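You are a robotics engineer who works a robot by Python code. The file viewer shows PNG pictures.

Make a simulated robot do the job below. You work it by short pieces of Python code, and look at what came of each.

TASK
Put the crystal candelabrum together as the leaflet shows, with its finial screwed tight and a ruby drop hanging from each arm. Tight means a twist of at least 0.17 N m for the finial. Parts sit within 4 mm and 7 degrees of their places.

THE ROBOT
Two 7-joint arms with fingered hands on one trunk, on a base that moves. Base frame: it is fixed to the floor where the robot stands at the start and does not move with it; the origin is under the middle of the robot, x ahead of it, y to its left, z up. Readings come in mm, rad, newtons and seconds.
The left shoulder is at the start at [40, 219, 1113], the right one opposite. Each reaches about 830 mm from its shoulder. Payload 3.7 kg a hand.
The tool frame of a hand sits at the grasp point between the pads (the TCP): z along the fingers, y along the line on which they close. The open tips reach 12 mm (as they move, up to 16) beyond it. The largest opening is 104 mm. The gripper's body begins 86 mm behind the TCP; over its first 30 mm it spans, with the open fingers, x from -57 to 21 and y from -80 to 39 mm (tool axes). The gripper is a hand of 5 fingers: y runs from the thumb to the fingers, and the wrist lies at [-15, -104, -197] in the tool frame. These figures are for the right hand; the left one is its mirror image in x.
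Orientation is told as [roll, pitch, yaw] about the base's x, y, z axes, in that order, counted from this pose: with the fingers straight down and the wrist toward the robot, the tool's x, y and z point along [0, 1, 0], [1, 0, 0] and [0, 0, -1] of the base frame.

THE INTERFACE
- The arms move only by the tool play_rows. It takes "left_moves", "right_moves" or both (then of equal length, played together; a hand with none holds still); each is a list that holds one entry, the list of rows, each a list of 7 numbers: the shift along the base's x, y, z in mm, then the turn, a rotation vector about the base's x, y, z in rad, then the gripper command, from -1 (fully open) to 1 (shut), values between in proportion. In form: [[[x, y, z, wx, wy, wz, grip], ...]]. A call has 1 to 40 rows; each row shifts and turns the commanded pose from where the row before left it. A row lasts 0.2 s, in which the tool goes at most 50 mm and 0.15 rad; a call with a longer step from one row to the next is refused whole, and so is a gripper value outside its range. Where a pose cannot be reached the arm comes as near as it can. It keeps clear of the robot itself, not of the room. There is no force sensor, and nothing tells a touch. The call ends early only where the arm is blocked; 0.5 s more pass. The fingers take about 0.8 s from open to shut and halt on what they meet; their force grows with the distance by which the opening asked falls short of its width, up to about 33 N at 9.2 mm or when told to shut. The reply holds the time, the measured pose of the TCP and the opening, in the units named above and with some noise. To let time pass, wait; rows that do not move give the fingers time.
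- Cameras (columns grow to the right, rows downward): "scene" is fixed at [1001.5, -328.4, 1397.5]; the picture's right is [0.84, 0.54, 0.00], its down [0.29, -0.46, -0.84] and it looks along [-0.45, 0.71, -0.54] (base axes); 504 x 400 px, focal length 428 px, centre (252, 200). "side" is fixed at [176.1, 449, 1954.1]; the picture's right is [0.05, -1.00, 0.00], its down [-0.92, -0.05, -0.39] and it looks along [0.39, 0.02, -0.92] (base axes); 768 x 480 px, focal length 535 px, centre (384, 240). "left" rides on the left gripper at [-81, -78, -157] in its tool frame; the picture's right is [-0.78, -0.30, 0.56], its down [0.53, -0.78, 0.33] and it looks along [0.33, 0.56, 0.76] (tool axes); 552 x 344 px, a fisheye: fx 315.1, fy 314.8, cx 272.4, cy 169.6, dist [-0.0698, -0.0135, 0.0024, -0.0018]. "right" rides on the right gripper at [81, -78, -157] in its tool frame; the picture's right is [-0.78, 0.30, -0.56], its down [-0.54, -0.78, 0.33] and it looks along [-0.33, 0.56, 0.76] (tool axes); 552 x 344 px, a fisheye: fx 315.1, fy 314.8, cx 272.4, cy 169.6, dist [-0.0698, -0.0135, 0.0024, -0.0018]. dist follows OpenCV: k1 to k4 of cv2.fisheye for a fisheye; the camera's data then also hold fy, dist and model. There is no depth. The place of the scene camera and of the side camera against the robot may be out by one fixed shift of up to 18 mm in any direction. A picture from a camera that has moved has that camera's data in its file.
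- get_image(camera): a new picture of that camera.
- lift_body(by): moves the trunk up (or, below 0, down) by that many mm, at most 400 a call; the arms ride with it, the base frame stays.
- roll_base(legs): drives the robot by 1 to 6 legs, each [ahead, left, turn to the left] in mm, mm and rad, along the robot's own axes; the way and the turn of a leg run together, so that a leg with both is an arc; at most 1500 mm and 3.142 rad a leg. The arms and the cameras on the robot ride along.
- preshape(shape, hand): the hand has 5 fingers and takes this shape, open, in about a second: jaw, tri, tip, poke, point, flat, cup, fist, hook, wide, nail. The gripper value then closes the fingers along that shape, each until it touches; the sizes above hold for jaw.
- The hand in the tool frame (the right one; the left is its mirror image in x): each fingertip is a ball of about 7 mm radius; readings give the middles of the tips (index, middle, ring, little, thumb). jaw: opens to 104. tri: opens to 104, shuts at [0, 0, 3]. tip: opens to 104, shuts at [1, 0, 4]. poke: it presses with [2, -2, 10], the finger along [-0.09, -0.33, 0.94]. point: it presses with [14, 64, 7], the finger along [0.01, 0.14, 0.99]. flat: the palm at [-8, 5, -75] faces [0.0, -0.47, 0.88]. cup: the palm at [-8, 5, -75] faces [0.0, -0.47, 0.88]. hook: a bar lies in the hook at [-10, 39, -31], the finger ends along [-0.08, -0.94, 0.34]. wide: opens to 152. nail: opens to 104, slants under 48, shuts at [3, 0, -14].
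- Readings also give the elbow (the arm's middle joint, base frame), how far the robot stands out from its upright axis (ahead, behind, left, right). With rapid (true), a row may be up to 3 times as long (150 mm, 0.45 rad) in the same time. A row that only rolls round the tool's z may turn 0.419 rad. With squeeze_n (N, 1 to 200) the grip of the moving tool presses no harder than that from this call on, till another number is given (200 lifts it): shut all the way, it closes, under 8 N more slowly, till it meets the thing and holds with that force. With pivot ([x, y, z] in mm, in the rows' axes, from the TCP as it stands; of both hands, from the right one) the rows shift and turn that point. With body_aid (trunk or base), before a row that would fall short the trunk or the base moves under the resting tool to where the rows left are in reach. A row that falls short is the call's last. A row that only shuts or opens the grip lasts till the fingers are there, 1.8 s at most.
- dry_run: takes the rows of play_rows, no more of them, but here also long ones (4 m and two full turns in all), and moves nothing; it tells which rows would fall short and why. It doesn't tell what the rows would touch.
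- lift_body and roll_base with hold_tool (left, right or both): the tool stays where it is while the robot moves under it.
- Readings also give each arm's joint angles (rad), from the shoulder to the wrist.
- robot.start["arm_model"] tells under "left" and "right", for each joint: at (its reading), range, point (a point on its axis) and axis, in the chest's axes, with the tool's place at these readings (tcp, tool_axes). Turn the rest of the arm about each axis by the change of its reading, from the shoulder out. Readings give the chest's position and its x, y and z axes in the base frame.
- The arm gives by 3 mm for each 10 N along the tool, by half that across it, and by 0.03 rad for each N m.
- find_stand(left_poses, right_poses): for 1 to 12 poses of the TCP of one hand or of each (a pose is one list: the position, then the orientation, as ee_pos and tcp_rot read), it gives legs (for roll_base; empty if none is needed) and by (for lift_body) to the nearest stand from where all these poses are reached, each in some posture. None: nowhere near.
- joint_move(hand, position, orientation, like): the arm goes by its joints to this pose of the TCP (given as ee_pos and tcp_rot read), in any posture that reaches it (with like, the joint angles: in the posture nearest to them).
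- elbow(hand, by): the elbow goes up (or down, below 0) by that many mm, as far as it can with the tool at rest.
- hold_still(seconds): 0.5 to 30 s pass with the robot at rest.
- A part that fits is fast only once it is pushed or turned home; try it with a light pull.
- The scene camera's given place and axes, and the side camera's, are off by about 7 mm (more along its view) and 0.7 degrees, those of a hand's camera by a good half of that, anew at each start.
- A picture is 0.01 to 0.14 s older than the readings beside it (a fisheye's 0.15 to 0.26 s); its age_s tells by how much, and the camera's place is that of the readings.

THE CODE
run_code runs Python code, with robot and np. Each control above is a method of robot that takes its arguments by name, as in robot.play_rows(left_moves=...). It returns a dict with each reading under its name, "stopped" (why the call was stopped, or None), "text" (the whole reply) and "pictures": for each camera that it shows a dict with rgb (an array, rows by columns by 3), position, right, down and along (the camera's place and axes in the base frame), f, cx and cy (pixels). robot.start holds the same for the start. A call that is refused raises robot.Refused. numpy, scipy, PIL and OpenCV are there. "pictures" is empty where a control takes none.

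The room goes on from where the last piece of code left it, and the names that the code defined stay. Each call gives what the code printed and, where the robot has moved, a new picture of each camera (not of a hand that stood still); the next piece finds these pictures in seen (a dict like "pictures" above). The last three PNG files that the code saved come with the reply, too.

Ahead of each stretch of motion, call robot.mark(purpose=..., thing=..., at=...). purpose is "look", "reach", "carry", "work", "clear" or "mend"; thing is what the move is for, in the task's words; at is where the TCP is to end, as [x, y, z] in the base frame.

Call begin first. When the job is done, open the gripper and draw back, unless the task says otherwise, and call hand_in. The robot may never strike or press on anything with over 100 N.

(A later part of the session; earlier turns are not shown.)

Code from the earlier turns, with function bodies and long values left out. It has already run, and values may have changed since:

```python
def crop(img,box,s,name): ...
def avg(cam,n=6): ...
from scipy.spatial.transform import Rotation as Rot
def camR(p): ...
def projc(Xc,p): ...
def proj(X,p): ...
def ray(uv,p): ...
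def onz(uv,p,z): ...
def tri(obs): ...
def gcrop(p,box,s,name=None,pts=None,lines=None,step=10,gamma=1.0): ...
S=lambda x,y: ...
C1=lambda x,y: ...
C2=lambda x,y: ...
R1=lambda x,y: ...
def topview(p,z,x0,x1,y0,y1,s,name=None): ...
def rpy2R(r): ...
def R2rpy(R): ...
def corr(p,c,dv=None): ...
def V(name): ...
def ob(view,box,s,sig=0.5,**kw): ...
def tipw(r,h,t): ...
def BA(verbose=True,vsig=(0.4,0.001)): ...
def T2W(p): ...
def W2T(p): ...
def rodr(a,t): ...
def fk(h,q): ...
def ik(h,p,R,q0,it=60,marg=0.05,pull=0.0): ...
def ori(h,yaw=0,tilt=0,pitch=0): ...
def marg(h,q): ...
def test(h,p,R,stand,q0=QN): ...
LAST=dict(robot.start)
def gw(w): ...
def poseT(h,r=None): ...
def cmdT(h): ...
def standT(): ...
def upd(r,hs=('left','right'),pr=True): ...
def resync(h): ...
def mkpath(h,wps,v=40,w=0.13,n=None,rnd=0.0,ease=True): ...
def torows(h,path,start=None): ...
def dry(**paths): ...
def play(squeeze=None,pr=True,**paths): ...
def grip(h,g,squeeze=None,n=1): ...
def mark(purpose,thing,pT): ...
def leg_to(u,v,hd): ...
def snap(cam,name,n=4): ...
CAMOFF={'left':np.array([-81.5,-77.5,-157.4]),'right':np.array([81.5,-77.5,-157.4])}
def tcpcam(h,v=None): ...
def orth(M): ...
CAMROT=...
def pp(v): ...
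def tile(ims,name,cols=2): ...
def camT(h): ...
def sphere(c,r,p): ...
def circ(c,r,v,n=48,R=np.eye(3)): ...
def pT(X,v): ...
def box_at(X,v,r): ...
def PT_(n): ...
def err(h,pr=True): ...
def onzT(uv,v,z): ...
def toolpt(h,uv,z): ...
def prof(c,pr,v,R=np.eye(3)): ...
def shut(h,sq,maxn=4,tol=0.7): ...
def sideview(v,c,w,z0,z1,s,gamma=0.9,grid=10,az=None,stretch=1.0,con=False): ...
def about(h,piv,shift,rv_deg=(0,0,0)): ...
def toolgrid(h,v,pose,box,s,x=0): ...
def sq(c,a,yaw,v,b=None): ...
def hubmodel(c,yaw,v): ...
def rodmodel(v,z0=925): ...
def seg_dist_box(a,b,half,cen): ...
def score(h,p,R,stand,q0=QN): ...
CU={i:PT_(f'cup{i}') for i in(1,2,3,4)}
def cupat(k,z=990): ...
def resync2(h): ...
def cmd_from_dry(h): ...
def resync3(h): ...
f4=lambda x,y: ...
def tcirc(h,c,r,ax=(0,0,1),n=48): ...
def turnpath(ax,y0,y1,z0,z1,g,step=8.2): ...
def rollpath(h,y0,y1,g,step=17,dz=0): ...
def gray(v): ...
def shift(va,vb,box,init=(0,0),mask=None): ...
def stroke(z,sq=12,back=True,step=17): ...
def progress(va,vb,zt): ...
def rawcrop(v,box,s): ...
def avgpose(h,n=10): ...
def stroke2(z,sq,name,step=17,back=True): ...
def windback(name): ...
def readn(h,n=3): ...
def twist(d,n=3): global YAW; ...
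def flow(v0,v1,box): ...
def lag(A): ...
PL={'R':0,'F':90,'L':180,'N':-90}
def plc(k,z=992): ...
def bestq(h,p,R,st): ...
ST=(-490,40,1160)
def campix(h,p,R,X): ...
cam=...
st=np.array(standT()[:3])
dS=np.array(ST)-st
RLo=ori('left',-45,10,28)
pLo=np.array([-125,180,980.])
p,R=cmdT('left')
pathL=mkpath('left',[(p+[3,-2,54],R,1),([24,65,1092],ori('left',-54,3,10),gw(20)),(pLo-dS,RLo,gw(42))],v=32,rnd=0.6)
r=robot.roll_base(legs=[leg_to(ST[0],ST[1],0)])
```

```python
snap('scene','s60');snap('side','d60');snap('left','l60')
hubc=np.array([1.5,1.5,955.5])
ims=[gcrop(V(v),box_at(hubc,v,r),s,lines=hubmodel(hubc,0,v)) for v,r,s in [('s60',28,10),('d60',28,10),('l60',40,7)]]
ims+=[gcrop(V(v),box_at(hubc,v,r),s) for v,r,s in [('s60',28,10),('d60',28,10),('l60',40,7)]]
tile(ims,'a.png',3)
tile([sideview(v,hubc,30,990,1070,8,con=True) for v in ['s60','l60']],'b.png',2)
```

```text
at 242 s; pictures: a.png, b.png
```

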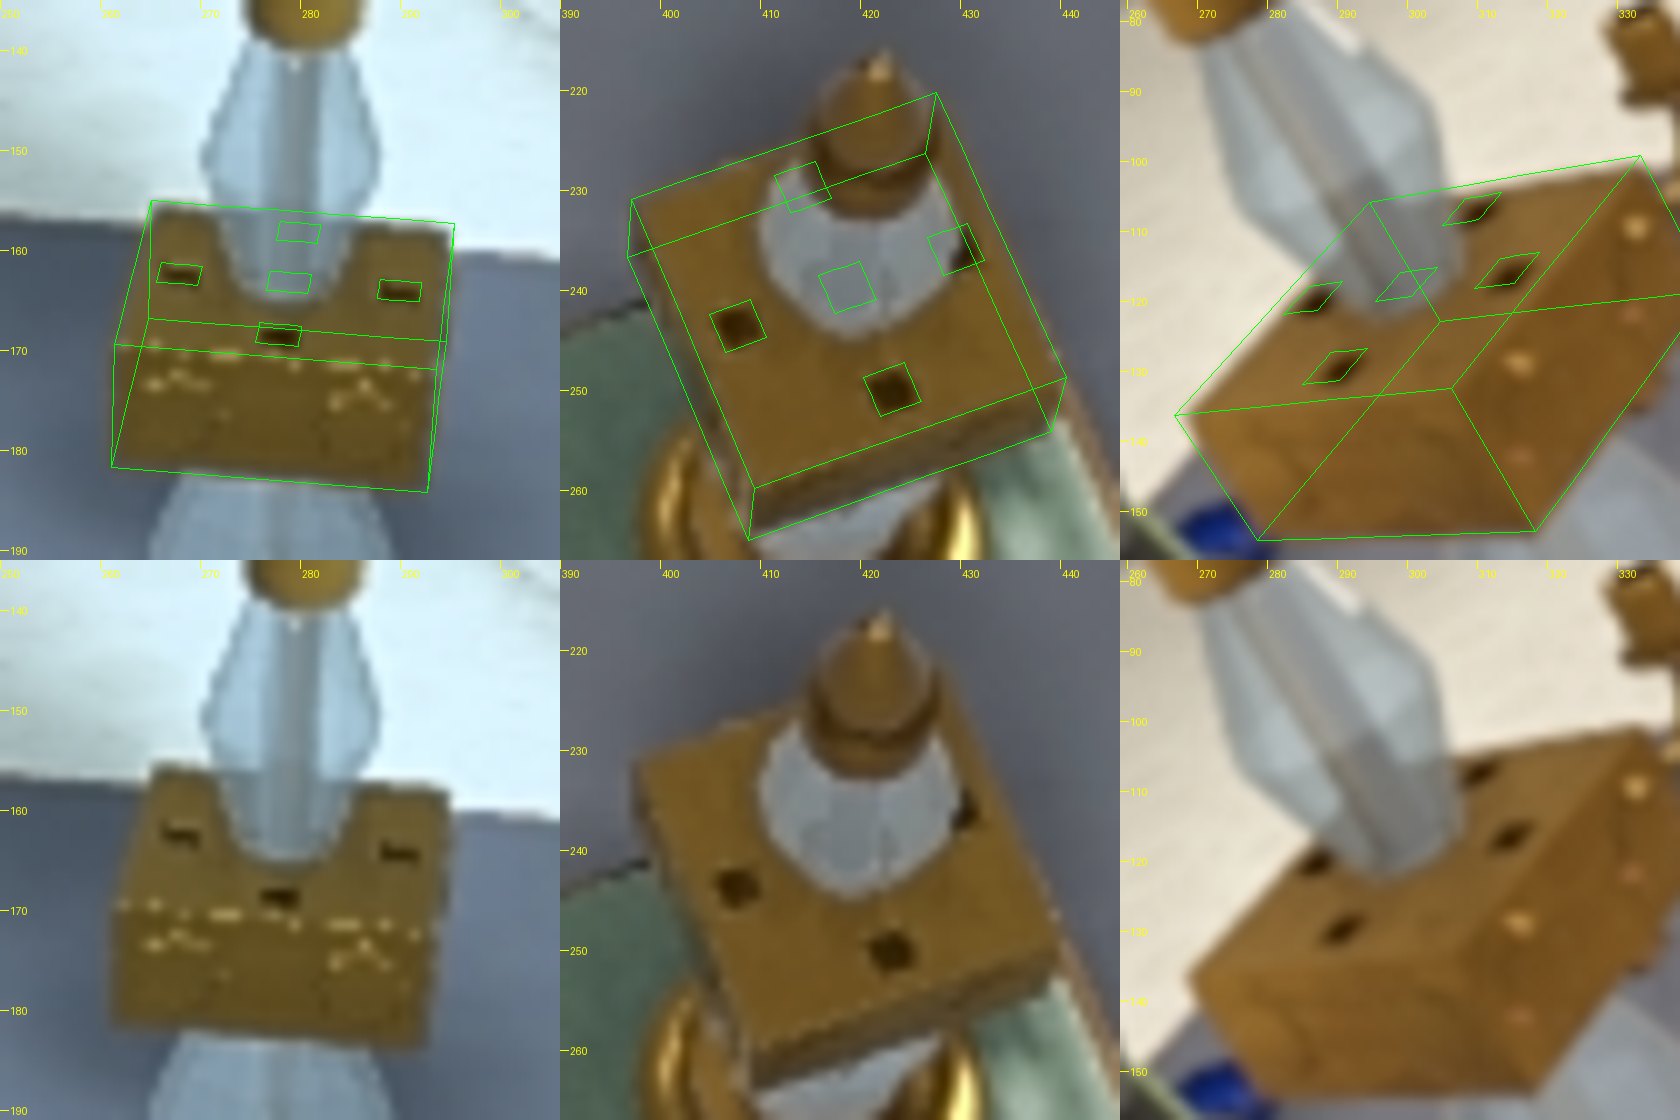

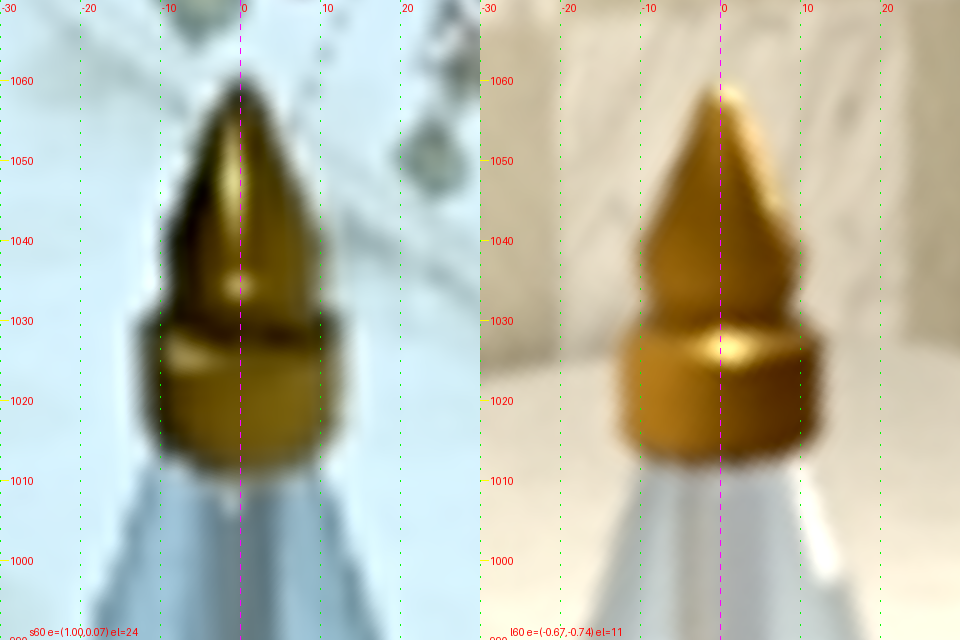

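```python
hub=np.array([1.5,1.5,955.5])
def plc(k,z=992): a=np.radians(PL[k]-90); return np.array([hub[0]+118*np.cos(a),hub[1]+118*np.sin(a),z])
def hole(k): a=np.radians(PL[k]-90); return np.array([hub[0]+24*np.cos(a),hub[1]+24*np.sin(a),hub[2]])
c4=CU[4]
pathR=mkpath('right',[([-40,-270,1010],ori('right',10,10,8),gw(48)),([c4[0]-15,c4[1],940],ori('right',-52),gw(46)),([c4[0],c4[1],905],ori('right',-60),gw(46))],v=40,rnd=0.8)
print(len(pathR)); print(dry(right=pathR))
ext=[(np.r_[c4[:2],868],ori('right',-60),0),(np.r_[c4[:2],900],ori('right',-60),0),(np.array([170,-200,1000.]),ori('right',-25),0),(np.array([175,-60,1030.]),ori('right',15),0),(np.array([150,80,1035.]),ori('right',60),0),(np.array([70,150,1035.]),ori('right',95),0),(plc('L',1025),ori('right',120),0),(plc('L',992),ori('right',120),0)]
print(dry(right=pathR+ext))
```

```text
20
right hand would fall short: row 18, 19, 20 (row 18: joint 1, 2 at its end (1 is at the shoulder); short by 19.0 mm and 0.105 rad; another posture of the arm reaches the last pose; with body_aid the robot looks for a place from which the rows are in reach)
right fingertips at the last pose, as now bent (base frame): [[913.0, 200.0, 901.0], [903.0, 185.0, 901.0], [861.0, 196.0, 960.0], [854.0, 187.0, 967.0], [853.0, 232.0, 902.0]]
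right hand would fall short: row 18, 19, 20, 21, 22, 23, 24, 25, 26, 27, 28 (row 18: joint 1, 2 at its end (1 is at the shoulder); short by 19.0 mm and 0.105 rad; another posture of the arm reaches the last pose; with body_aid the robot looks for a place from which the rows are in reach)
right fingertips at the last pose, as now bent (base frame): [[538.0, 529.0, 988.0], [549.0, 544.0, 988.0], [591.0, 533.0, 1047.0], [598.0, 542.0, 1054.0], [598.0, 497.0, 989.0]]
at 242 s; pictures: scene, side
```

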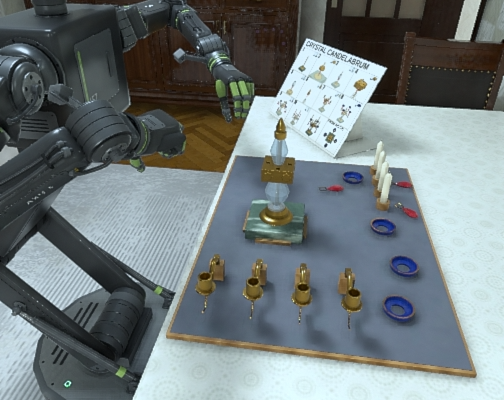

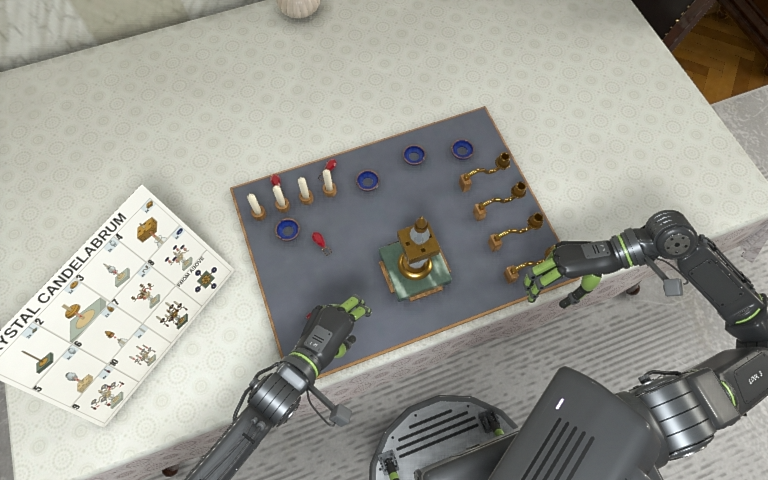

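```python
STn=standT()
def track(h,path,q,st,pull=0.1,pr=True):
    out=[]
    for a in path:
        ub,vb,zc=st[:3]; Rb=Rot.from_euler('z',np.radians(st[3] if len(st)>3 else 0)).as_matrix()
        q,ep,er=ik(h,Rb.T@(a[0]-[ub,vb,zc]),Rb.T@a[1],q,it=25,pull=pull,marg=0.03); t,Rq,ps,ax=fk(h,q); ps=ps@Rb.T+[ub,vb,zc]
        out.append((q,ep,er,ps))
        if pr: print(np.round(a[0]),q,round(ep,1),'m',round(marg(h,q),2),'elb',ps[3].round(),'wr',ps[5].round())
    return out
for p,y in [(np.r_[c4[:2],868],-60),(plc('L',992),120)]:
    s,q=score('right',p,ori('right',y),STn); print(s,q,test('right',p,ori('right',y),STn,q)[3][3].round())
qn=np.array(LAST['right_joint angles'])
_=track('right',(pathR+ext)[::2],qn,STn)
```

```text
0.3622766366143544 [ 0.99  0.29 -0.51  1.02 -0.02 -1.64  1.19] [-187. -269. 1000.]
0.3761632642465911 [ 1.42 -0.02 -1.07  0.91  1.74 -1.63 -1.16] [-138. -161. 1118.]
[-212. -159. 1044.] [ 0.04  1.15  0.31  2.29  2.15 -1.27 -0.22] 0.0 m 0.22 elb [-430. -475. 1026.] wr [-213. -342. 1172.]
[-173. -184. 1036.] [ 0.02  1.18  0.34  2.25  1.99 -1.23 -0.1 ] 0.0 m 0.26 elb [-433. -479. 1036.] wr [-209. -354. 1178.]
[-128. -213. 1027.] [ 0.03  1.26  0.29  2.21  1.8  -1.14  0.06] 0.0 m 0.3 elb [-432. -487. 1060.] wr [-200. -357. 1183.]
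[ -83. -242. 1019.] [ 0.17  1.43  0.05  2.17  1.62 -0.98  0.28] 0.0 m 0.34 elb [-427. -498. 1112.] wr [-183. -352. 1186.]
[ -39. -266. 1008.] [ 0.63  1.34 -0.4   2.12  1.31 -1.11  0.56] 0.0 m 0.4 elb [-393. -491. 1097.] wr [-158. -337. 1184.]
[   2. -274.  994.] [ 0.83  1.17 -0.59  2.03  1.04 -1.31  0.8 ] 0.0 m 0.48 elb [-344. -471. 1073.] wr [-122. -309. 1176.]
[  43. -278.  978.] [ 1.    1.02 -0.78  1.9   0.84 -1.46  1.01] 0.0 m 0.54 elb [-296. -446. 1067.] wr [ -78. -278. 1167.]
[  83. -282.  962.] [ 1.14  0.86 -0.94  1.69  0.71 -1.58  1.18] 0.0 m 0.43 elb [-251. -414. 1070.] wr [ -24. -249. 1156.]
[ 124. -286.  945.] [ 1.24  0.69 -1.06  1.41  0.62 -1.65  1.31] 0.0 m 0.35 elb [-209. -372. 1077.] wr [  36. -224. 1142.]
[ 153. -287.  912.] [ 1.27  0.52 -1.11  1.1   0.55 -1.65  1.43] 0.0 m 0.36 elb [-180. -326. 1074.] wr [  85. -206. 1109.]
[ 157. -287.  868.] [ 1.21  0.48 -1.12  1.02  0.51 -1.57  1.47] 0.0 m 0.43 elb [-180. -315. 1056.] wr [  92. -204. 1065.]
[ 170. -200. 1000.] [ 1.42  0.5  -1.12  1.21  0.74 -1.53  0.99] 0.0 m 0.48 elb [-169. -320. 1116.] wr [  69. -169. 1197.]
[ 150.   80. 1035.] [ 1.56 -0.03 -1.03  0.61  1.4  -1.28 -0.48] 0.0 m 0.37 elb [-137. -156. 1157.] wr [ 111.  -18. 1232.]
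[   2.  120. 1025.] [ 1.48 -0.04 -1.04  0.88  1.76 -1.67 -1.14] 0.0 m 0.33 elb [-138. -154. 1133.] wr [  67.   37. 1222.]
at 242 s; pictures: none, as the robot has not moved
```

```python
cands={
'A':[([0,-235,1000],ori('right',40,8,8),gw(48)),([120,-280,960],ori('right',-5),gw(46)),([c4[0],c4[1],905],ori('right',-60),gw(46))],
'B':[([-60,-190,1000],ori('right',35,5,10),gw(48)),([100,-260,960],ori('right',-20),gw(46)),([c4[0],c4[1],905],ori('right',-60),gw(46))],
'C':[([60,-260,990],ori('right',45,5,5),gw(48)),([150,-285,940],ori('right',-10),gw(46)),([c4[0],c4[1],905],ori('right',-60),gw(46))]}
for k,w in cands.items():
    pa=mkpath('right',w,v=42,w=0.14,rnd=0.8); print(k,len(pa),dry(right=pa).split('\n')[0]); print('   ',dry(right=pa+ext).split('\n')[0])
```

```text
A 21 every row is in reach
    every row is in reach
B 19 every row is in reach
    every row is in reach
C 23 every row is in reach
    every row is in reach
at 242 s; pictures: scene, side
```

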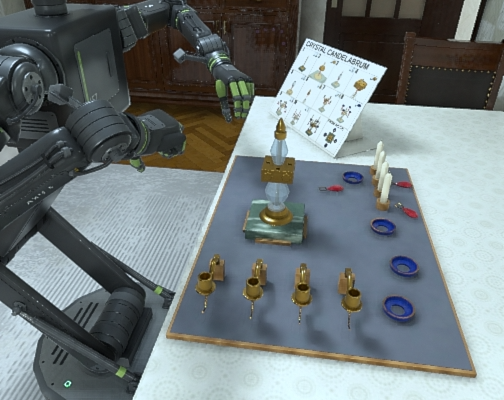

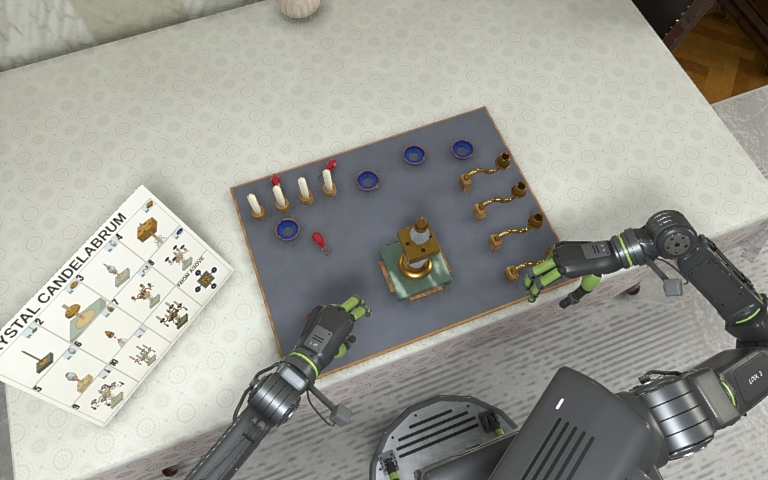

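```python
mark('reach','arm',np.r_[c4[:2],868])
play(right=mkpath('right',cands['B'],v=42,w=0.14,rnd=0.8)); err('right')
snap('right','r61'); snap('scene','s61')
def armmodel(cup,ang,v,R=None):
    "cup: top centre; ang: direction cup->peg in deg"
    Rz=Rot.from_euler('z',ang,degrees=True).as_matrix() if R is None else R
    cup=np.array(cup,float); hd=cup+Rz@[94,0,-33]
    def sqr(c,a):
        C=np.array([[a,a,0],[-a,a,0],[-a,-a,0],[a,-a,0],[a,a,0]]); return pT(c+C@Rz.T,v)
    return [circ(cup,12.5,v,R=Rz),circ(cup,8.5,v,R=Rz),circ(cup+Rz@[0,0,-27],18,v,R=Rz),sqr(hd,6),sqr(hd+Rz@[0,0,-13],6)]
gcrop(V('r61'),(60,120,360,344),4,'a.png',lines=armmodel(c4,91.4,'r61')+armmodel(CU[3],91,'r61'))
gcrop(V('r61'),(60,120,360,344),4,'b.png')
```

```text
t=247.3 right T [ 157.33 -286.71  904.1 ] d [ 0.51  0.67 -0.9 ] drot [ 0.16 -0.17  0.11] w 47.1 q [ 1.11  0.41 -0.76  1.05  0.24 -1.68  1.3 ] elb [-185. -295. 1032.] chest 1158.8
right cam-based TCP [ 157.03 -286.22  904.1 ] err [ 0.21  1.16 -0.9 ] [ 0.15 -0.05  0.11]
at 247 s; pictures: scene, right, side, a.png, b.png
```

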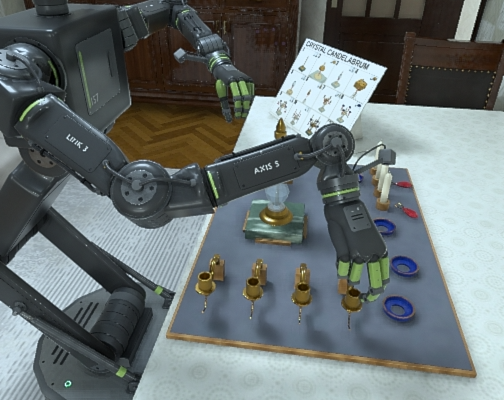

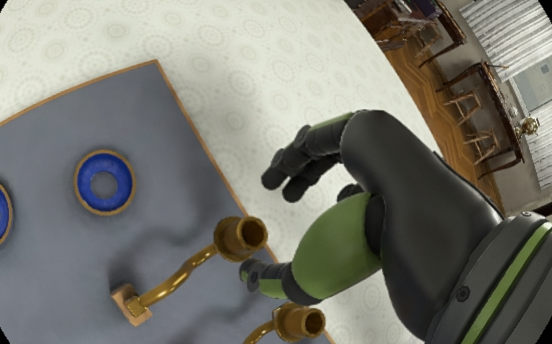

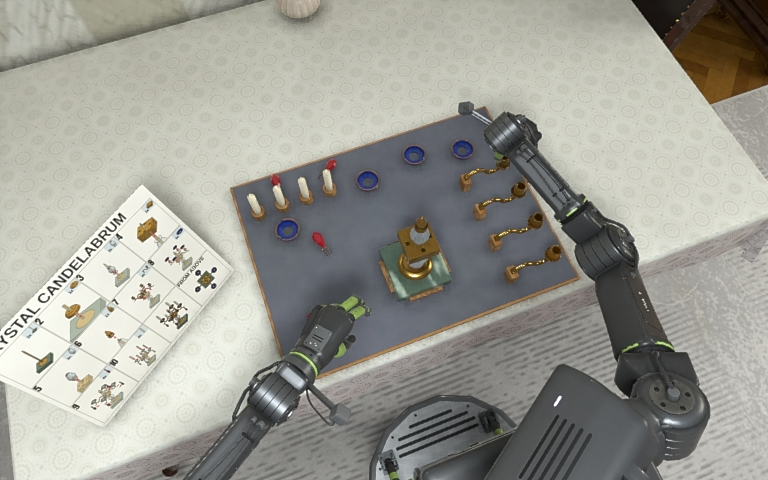

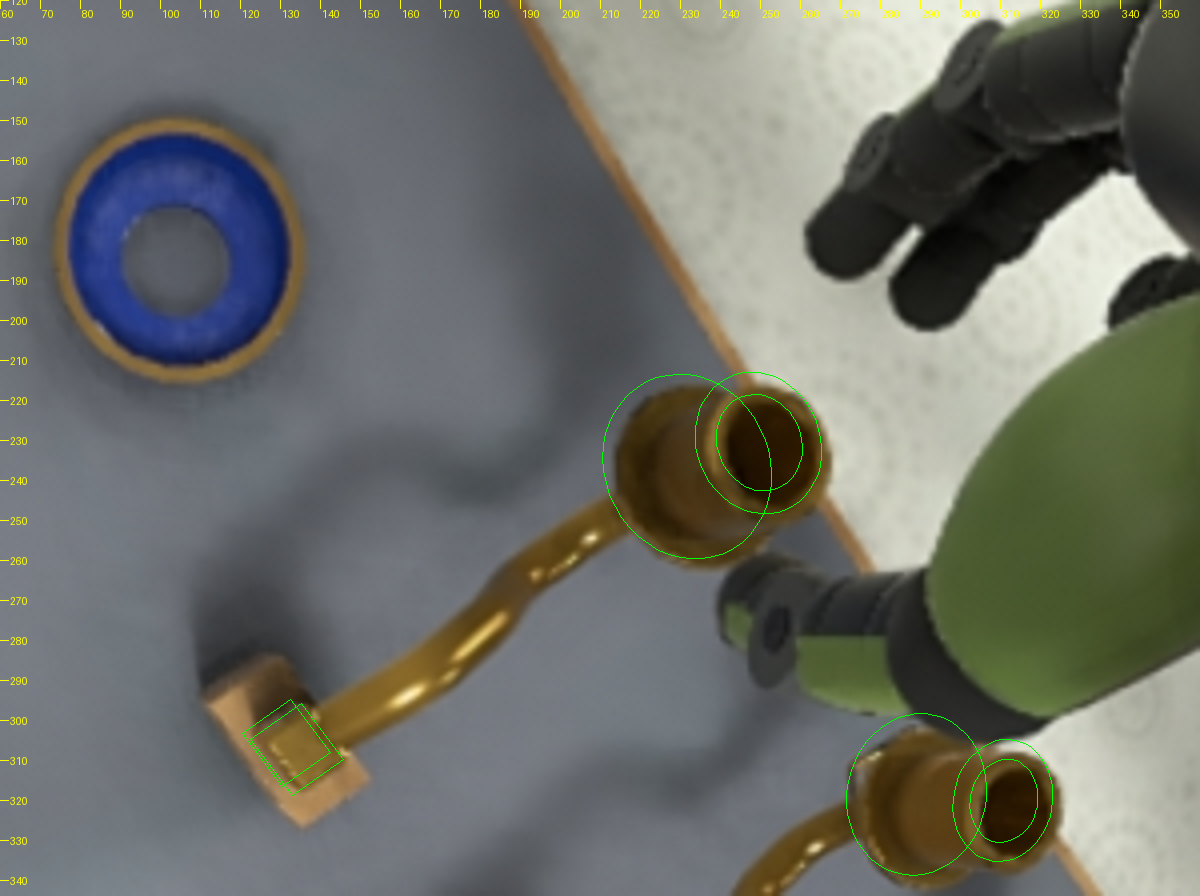

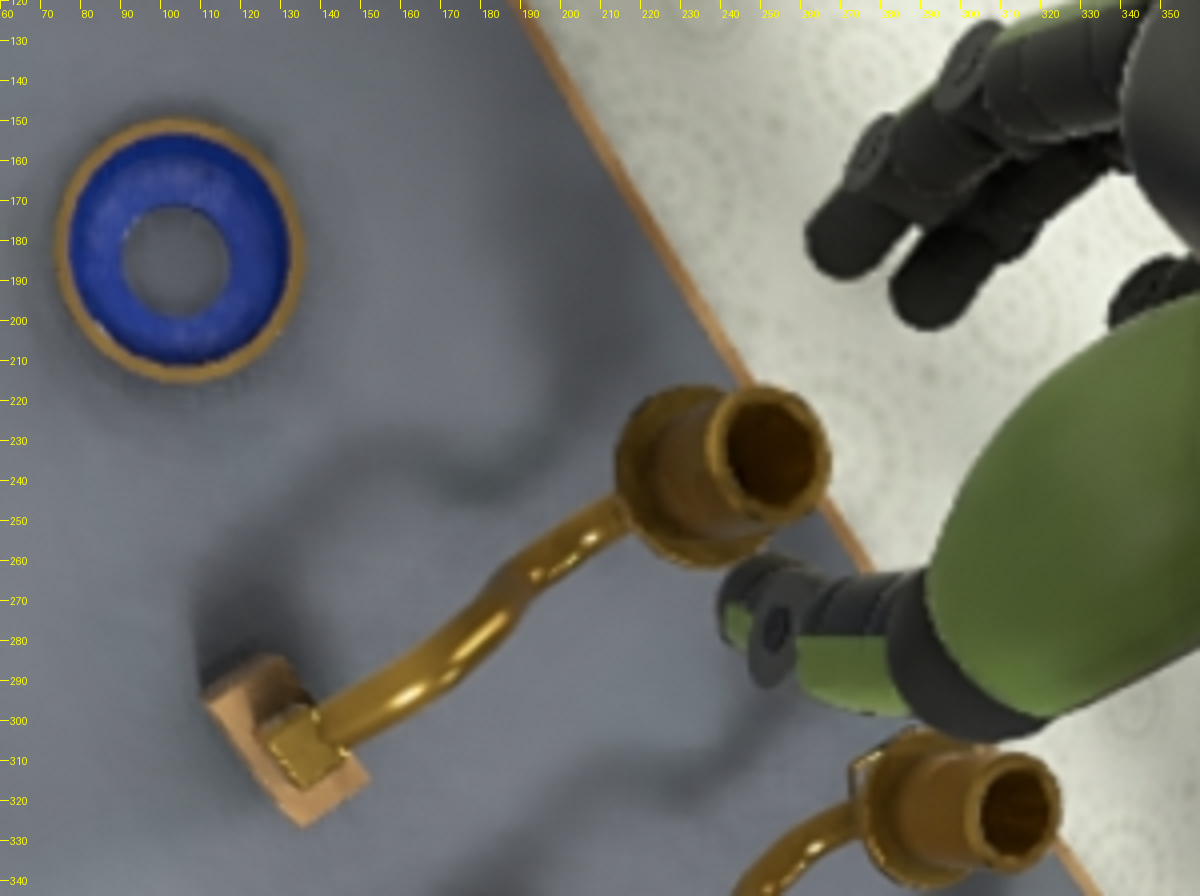

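```python
print(onzT((252,234.2),'r61',877),onzT((252-19,238.5),'r61',850),onzT((313.2,323),'r61',877),onzT((135.3,307),'r61',844))
t=toolpt('right',(252,234.2),27.1); print(t, cmdT('right')[1]@t)
print(LAST['right_fingertips'])
tp=np.array(LAST['right_fingertips'])
gcrop(V('r61'),(200,140,340,300),6,'a.png',lines=[tcirc('right',tp[k],7,ax=tp[k]-CAMOFF['right']) for k in (0,1,4)]+[tcirc('right',t,12.5),tcirc('right',t,8.5),tcirc('right',t+[0,0,27],18)])
```

```text
[ 154.02 -287.11  877.  ] [ 155.35 -286.77  850.  ] [  68.9  -287.72  877.  ] [ 154.33 -194.3   844.  ]
[-3.11 -0.69 27.1 ] [ -3.03  -0.96 -27.1 ]
[[8.6, 30.3, 3.9], [-8.9, 29.6, 4.1], [-25.1, -7.4, -54.4], [-36.5, -8.2, -62.0], [0.5, -32.3, 3.4]]
at 247 s; pictures: a.png
```

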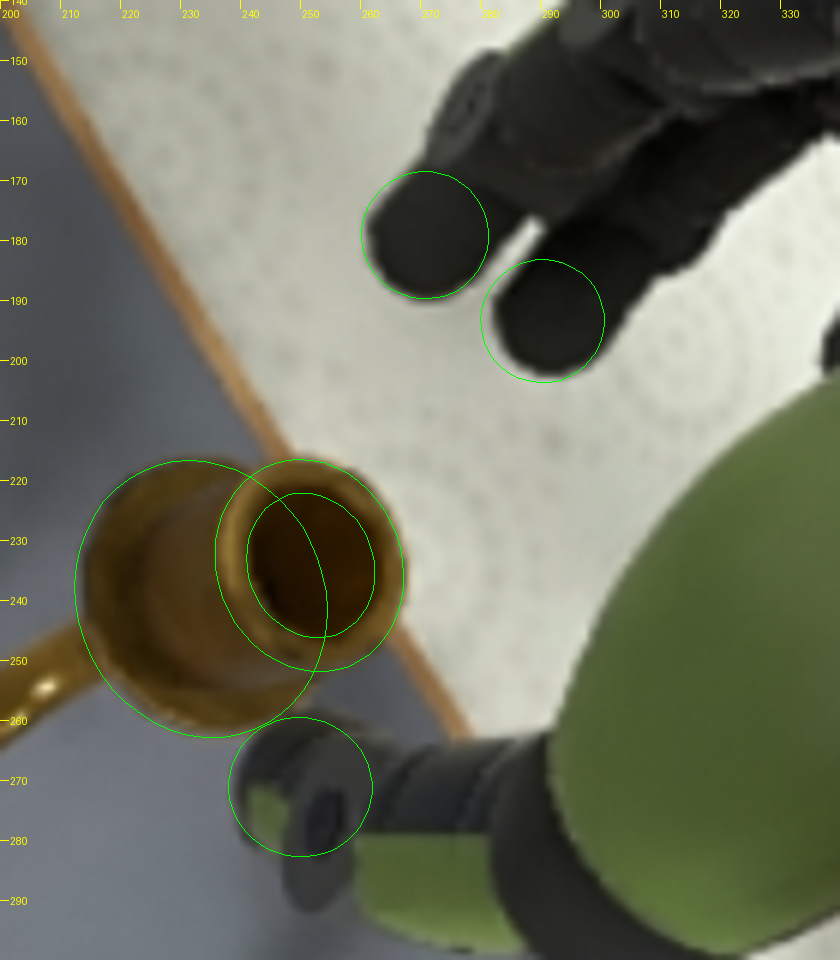

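```python
pgk=np.array([154.6,-289.0,869]); Rk=ori('right',-60)
play(right=mkpath('right',[(pgk+[0,0,20],Rk,gw(44)),(pgk,Rk,gw(38))],v=14,rnd=0.3))
shut('right',22); snap('right','r62')
t=toolpt('right',(252,234.2),27.1)
gcrop(V('r62'),(60,120,360,344),4,'a.png',lines=armmodel([154.3,-287.5,877],90,'r62'))
```

```text
t=248.6 right T [ 156.39 -289.48  869.3 ] d [ 1.79 -0.48  0.3 ] drot [ 0.11 -0.2   0.11] w 37.0 q [ 1.05  0.41 -0.76  1.03  0.22 -1.62  1.32] elb [-191. -294. 1021.] chest 1158.8
widths [15.7, 15.2] [[8.9, 12.8, 4.0], [-9.1, 11.0, 2.8], [-24.4, -7.0, -63.3], [-35.9, -8.0, -67.9], [0.1, -17.4, 3.3]]
t=250.8 right T [ 156.39 -289.48  869.2 ] d [ 1.79 -0.48  0.2 ] drot [ 0.11 -0.2   0.11] w 15.2 q [ 1.05  0.41 -0.76  1.03  0.22 -1.62  1.32] elb [-190. -296. 1018.] chest 1158.8
at 251 s; pictures: scene, right, side, a.png
```

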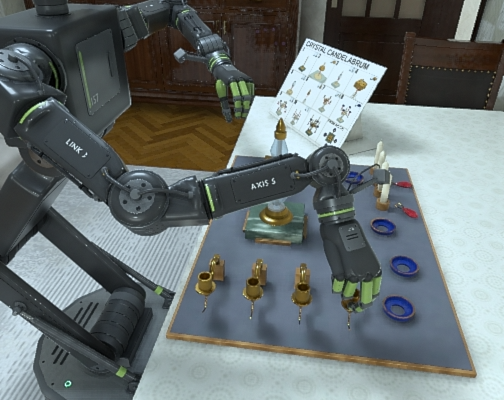

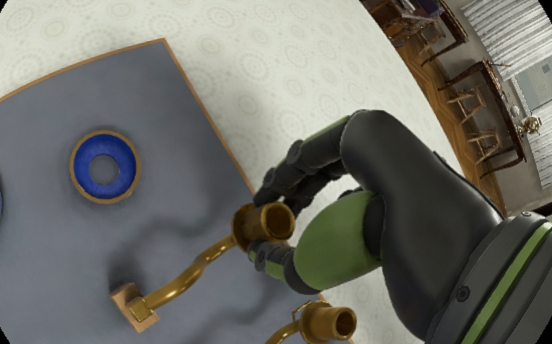

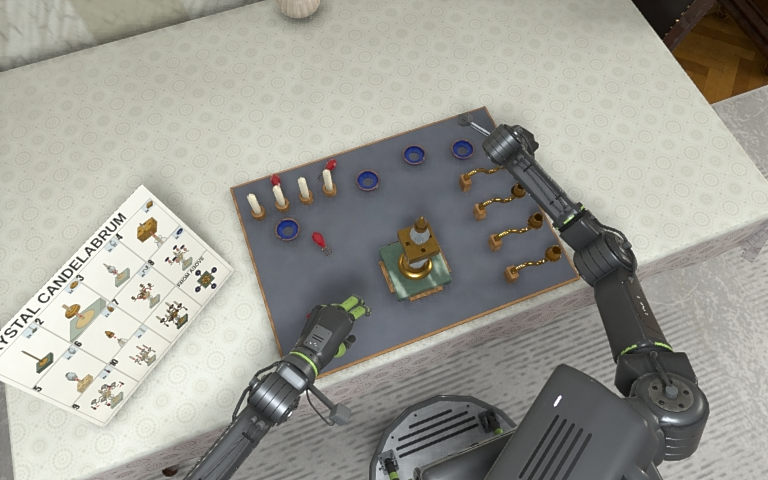

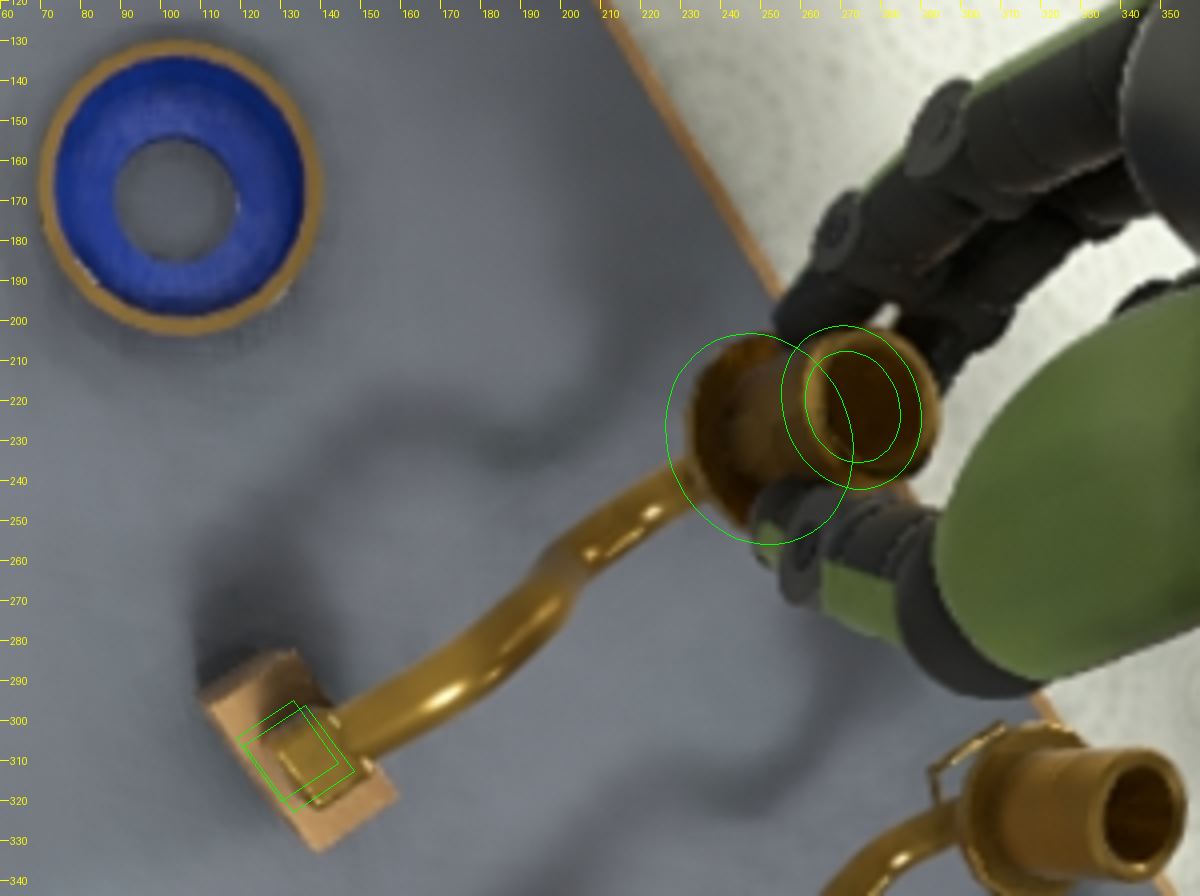

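```python
mark('carry','arm',plc('L',992))
play(right=mkpath('right',[(pgk+[0,0,38],Rk,1)],v=7)); print(LAST['right_fingertips'])
snap('right','r63'); snap('scene','s63'); snap('side','d63'); snap('left','l63')
tile([gcrop(V(v),(100,180,320,344),4) for v in ('r62','r63')],'a.png',2)
hd=np.array([154.4,-194,870])
tile([sideview(v,hd,40,815,905,7) for v in ('s63','l63')]+[sideview('d63',hd+[0,-45,0],70,815,925,5,az=0)],'b.png',3)
```

```text
t=252.9 right T [ 154.89 -288.68  907.3 ] d [0.29 0.32 0.3 ] drot [ 0.11 -0.2   0.11] w 0.0 q [ 1.11  0.42 -0.78  1.07  0.26 -1.69  1.3 ] elb [-183. -301. 1036.] chest 1159.6
[[9.1, 3.0, 4.4], [-9.3, 3.1, 3.8], [-25.0, -7.1, -57.8], [-36.7, -8.4, -62.8], [-0.2, -3.7, 1.4]]
at 253 s; pictures: scene, right, side, a.png
```

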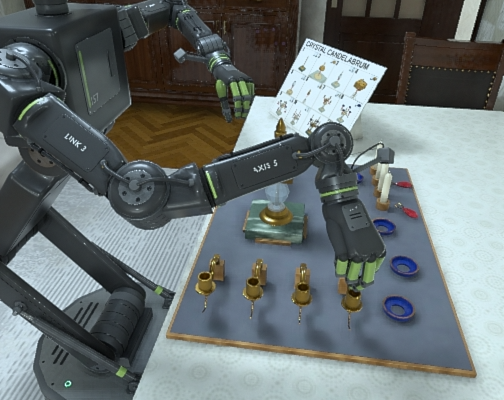

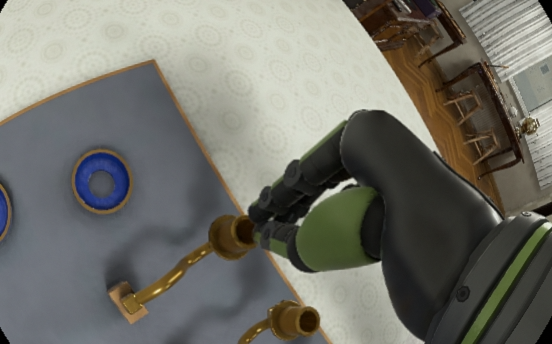

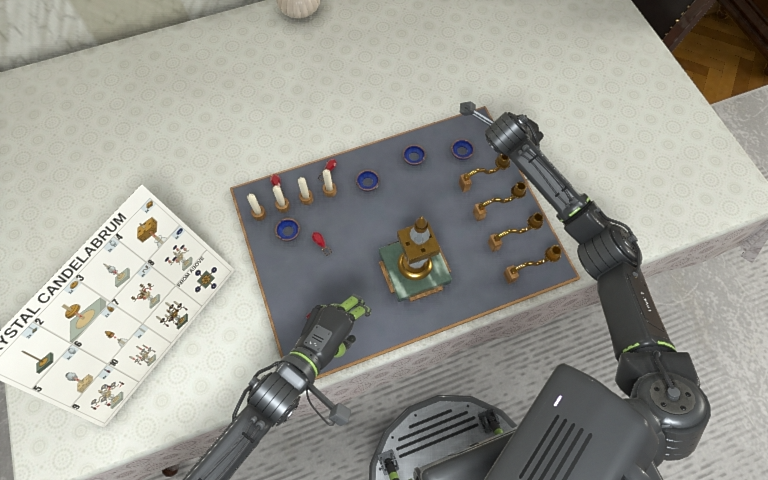

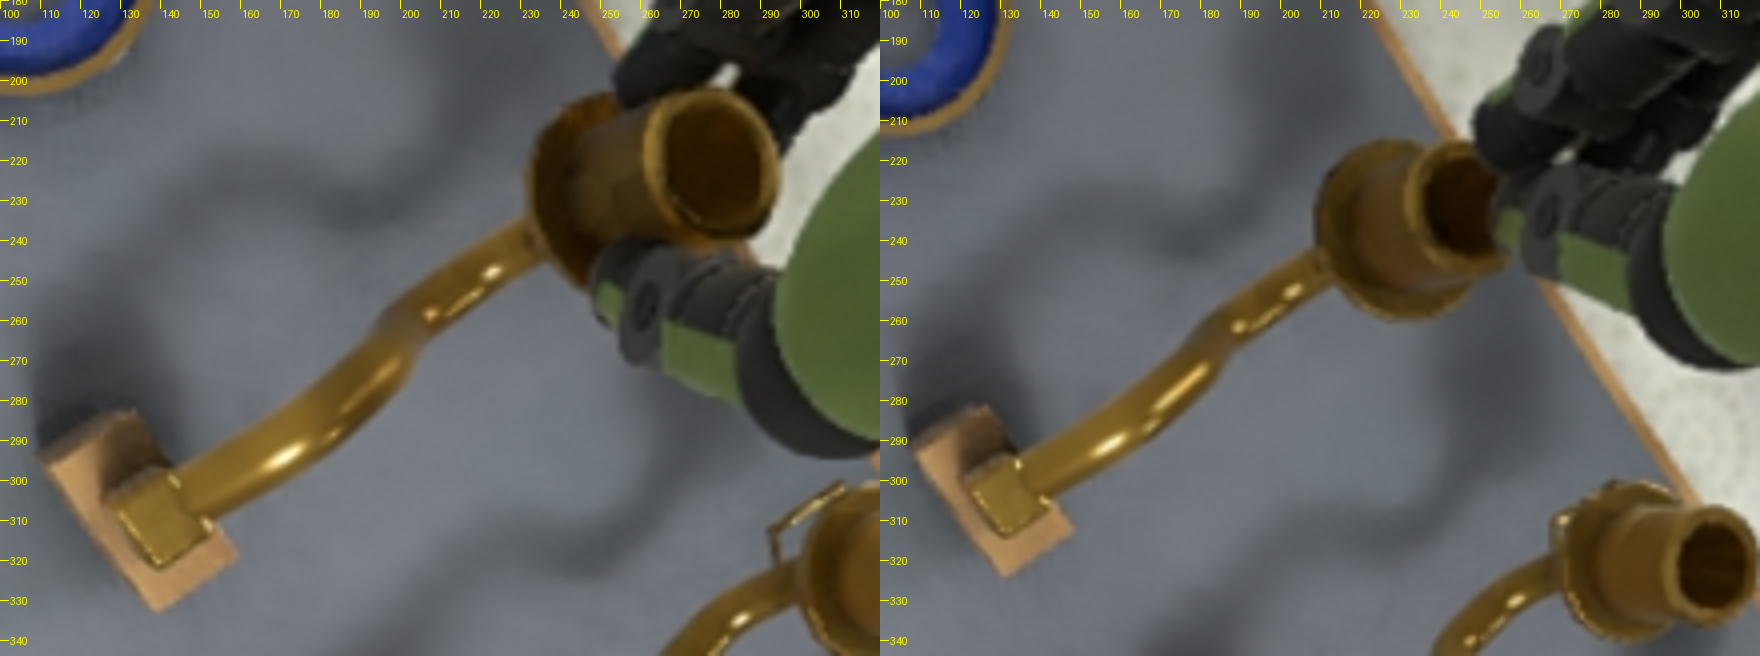

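```python
print(onzT((248.5,231.5),'r63',877))
pgk=np.array([154.6,-289.0,866.5]); mark('mend','arm',pgk)
p,R=cmdT('right'); play(right=[(p,R,gw(42))],pr=False)
play(right=mkpath('right',[(pgk,Rk,gw(38))],v=14))
shut('right',27); snap('right','r64')
piv=pgk+[0,0.5,-3.5]
p1,R1=about('right',piv,[0,-0.5,2],(6,0,0)); p2=p1+[0,0,5]
mark('carry','arm',plc('L',992))
play(right=mkpath('right',[(p1,R1,1),(p2,R1,1)],n=5,w=0.04,v=3)); print(LAST['right_fingertips'])
snap('right','r65'); snap('scene','s65'); snap('side','d65'); snap('left','l65')
tile([gcrop(V(v),(100,180,320,344),4) for v in ('r64','r65')],'a.png',2)
hd=np.array([154.4,-194,870])
tile([sideview(v,hd+[0,-45,0],70,800,900,5,az=0) for v in ('d60','d65','l60','l65')],'c.png',2)
```

```text
[ 154.11 -289.73  877.  ]
t=255.6 right T [ 155.1  -288.45  865.5 ] d [ 0.5   0.55 -1.  ] drot [ 0.16 -0.17  0.11] w 38.0 q [ 1.05  0.41 -0.78  1.03  0.23 -1.61  1.33] elb [-187. -294. 1018.] chest 1159.6
widths [13.4, 13.8] [[10.6, 14.9, 4.0], [-11.1, 12.2, 2.8], [-24.4, -7.4, -63.0], [-36.4, -8.0, -67.8], [0.3, -15.2, 2.4]]
t=257.4 right T [ 155.27 -288.08  865.5 ] d [ 0.67  0.92 -1.  ] drot [ 0.11 -0.2   0.11] w 13.8 q [ 1.05  0.41 -0.78  1.03  0.23 -1.61  1.34] elb [-190. -296. 1017.] chest 1159.6
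t=258.6 right T [ 154.14 -289.11  871.2 ] d [-0.46  0.76 -2.23] drot [-0.13  0.15  0.04] w 12.4 q [ 1.05  0.43 -0.72  1.03  0.3  -1.6   1.31] elb [-195. -301. 1020.] chest 1159.6
[[10.6, 14.9, 4.0], [-10.3, 10.7, 3.0], [-25.3, -5.3, -64.8], [-37.1, -5.6, -69.4], [-0.9, -16.0, 2.8]]
at 259 s; pictures: scene, right, side, a.png, c.png
```

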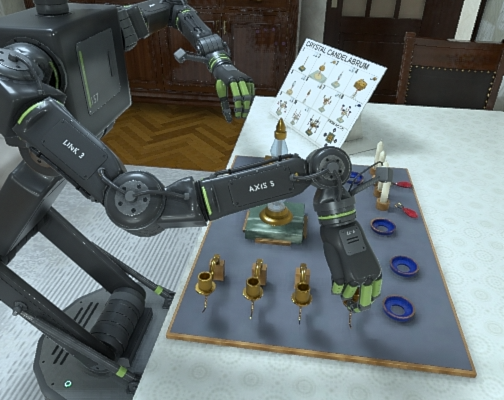

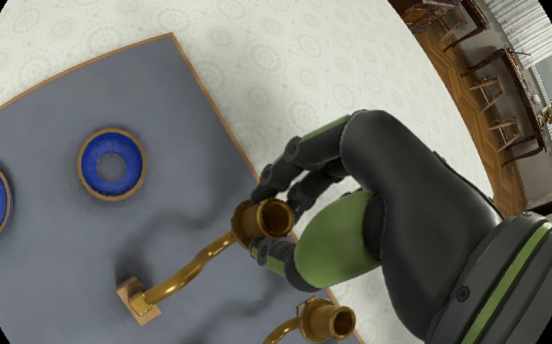

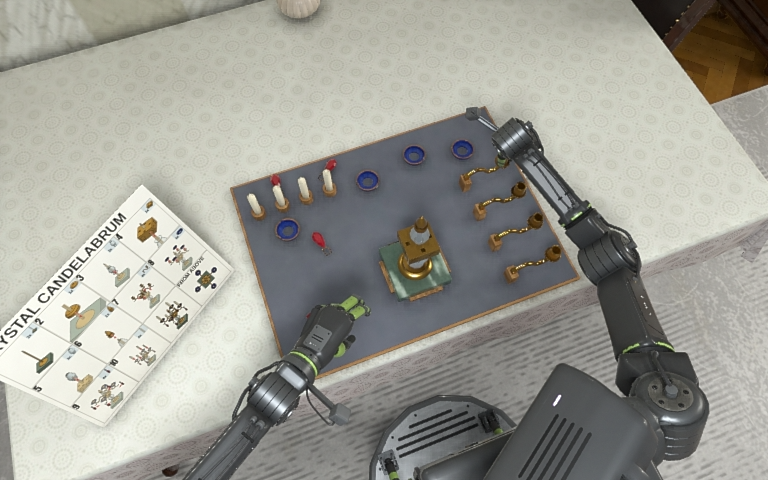

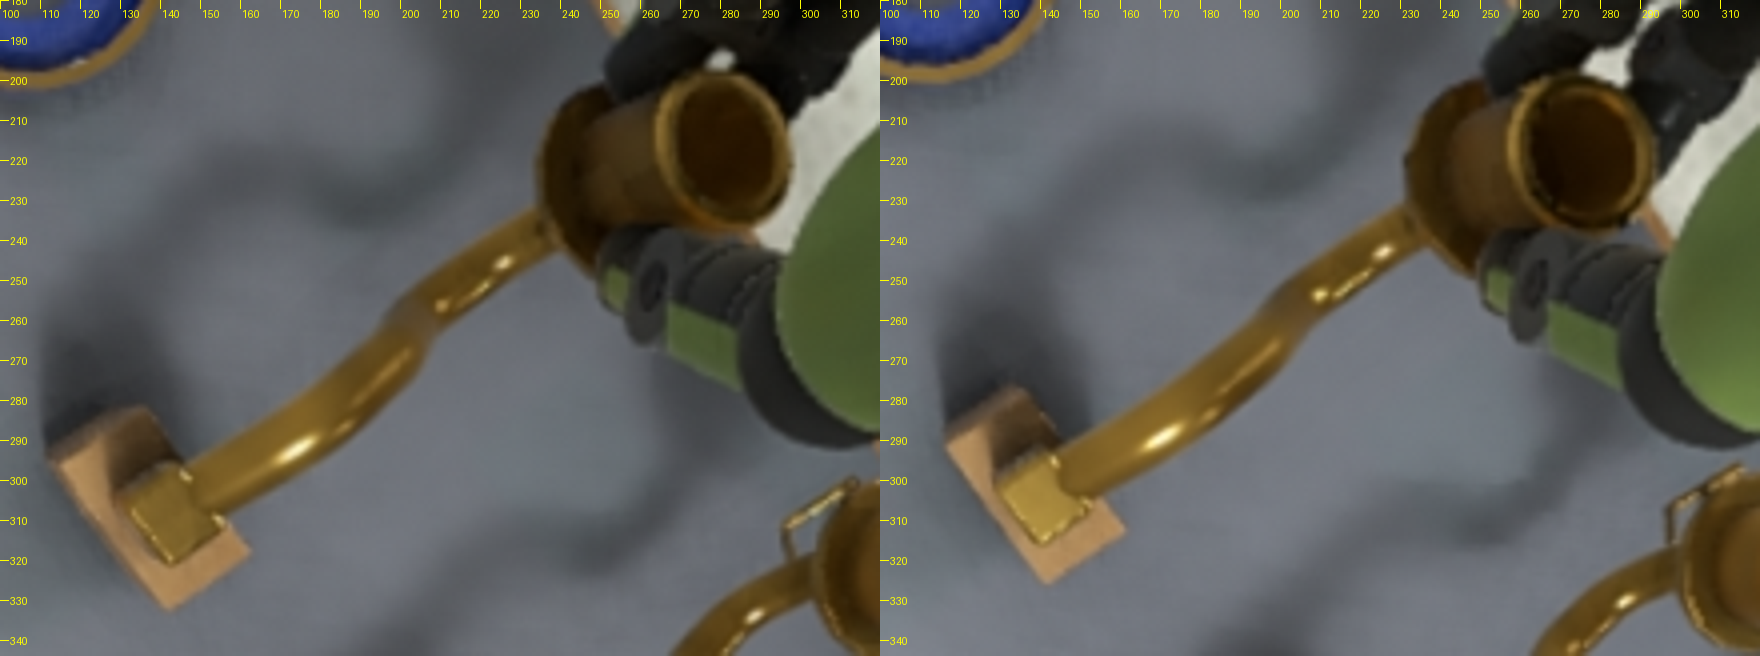

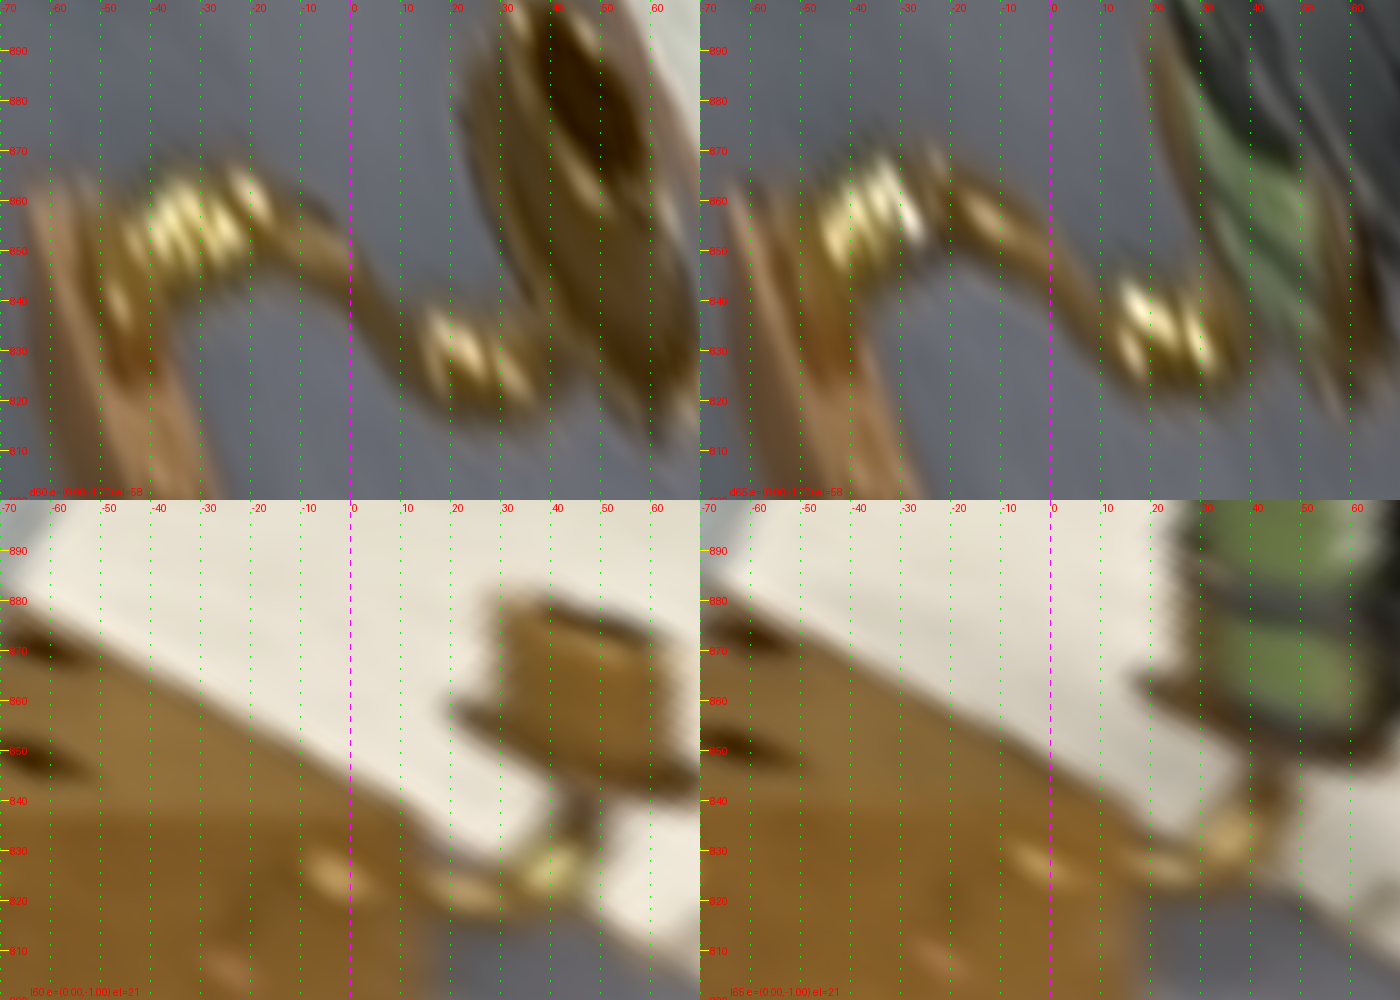

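```python
def sidez(v,r0,r1,z0,z1,u=154.4,s=6):
    return sideview(v,[u,-194-(r0+r1)/2],(r1-r0)/2,z0,z1,s,az=0)
tile([rawcrop(v,(455,150,510,195),14) for v in ('d60','d65')],'a.png',2)
for nm,b in [('stand',(459,179,472,191)),('head',(461,173,472,183)),('apex',(469,168,482,179)),('dip',(484,164,496,176))]: print(nm,flow('d60','d65',b))
print(pT([154.4,-194,844],'d65')-pT([154.4,-194,843],'d65'),pT([154.4,-194,844],'d65'),pT([154.4,-220,850],'d65'),pT([154.4,-264,821],'d65'))
tile([rawcrop(v,(330,255,372,335),10) for v in ('s60','s65')],'c.png',2)
print('hook',flow('s60','s65',(343,314,355,333)),pT([154.4,-315,817],'s65')-pT([154.4,-315,816],'s65'))
```

```text
stand (array([-0.11, -0.04], dtype=float32), 0.966)
head (array([-0.45, -0.02], dtype=float32), 0.768)
apex None
dip None
[ 0.06 -0.21] [467.25 176.33] [477.57 171.7 ] [491.99 172.2 ]
hook None [ 0.08 -0.4 ]
at 259 s; pictures: a.png, c.png
```

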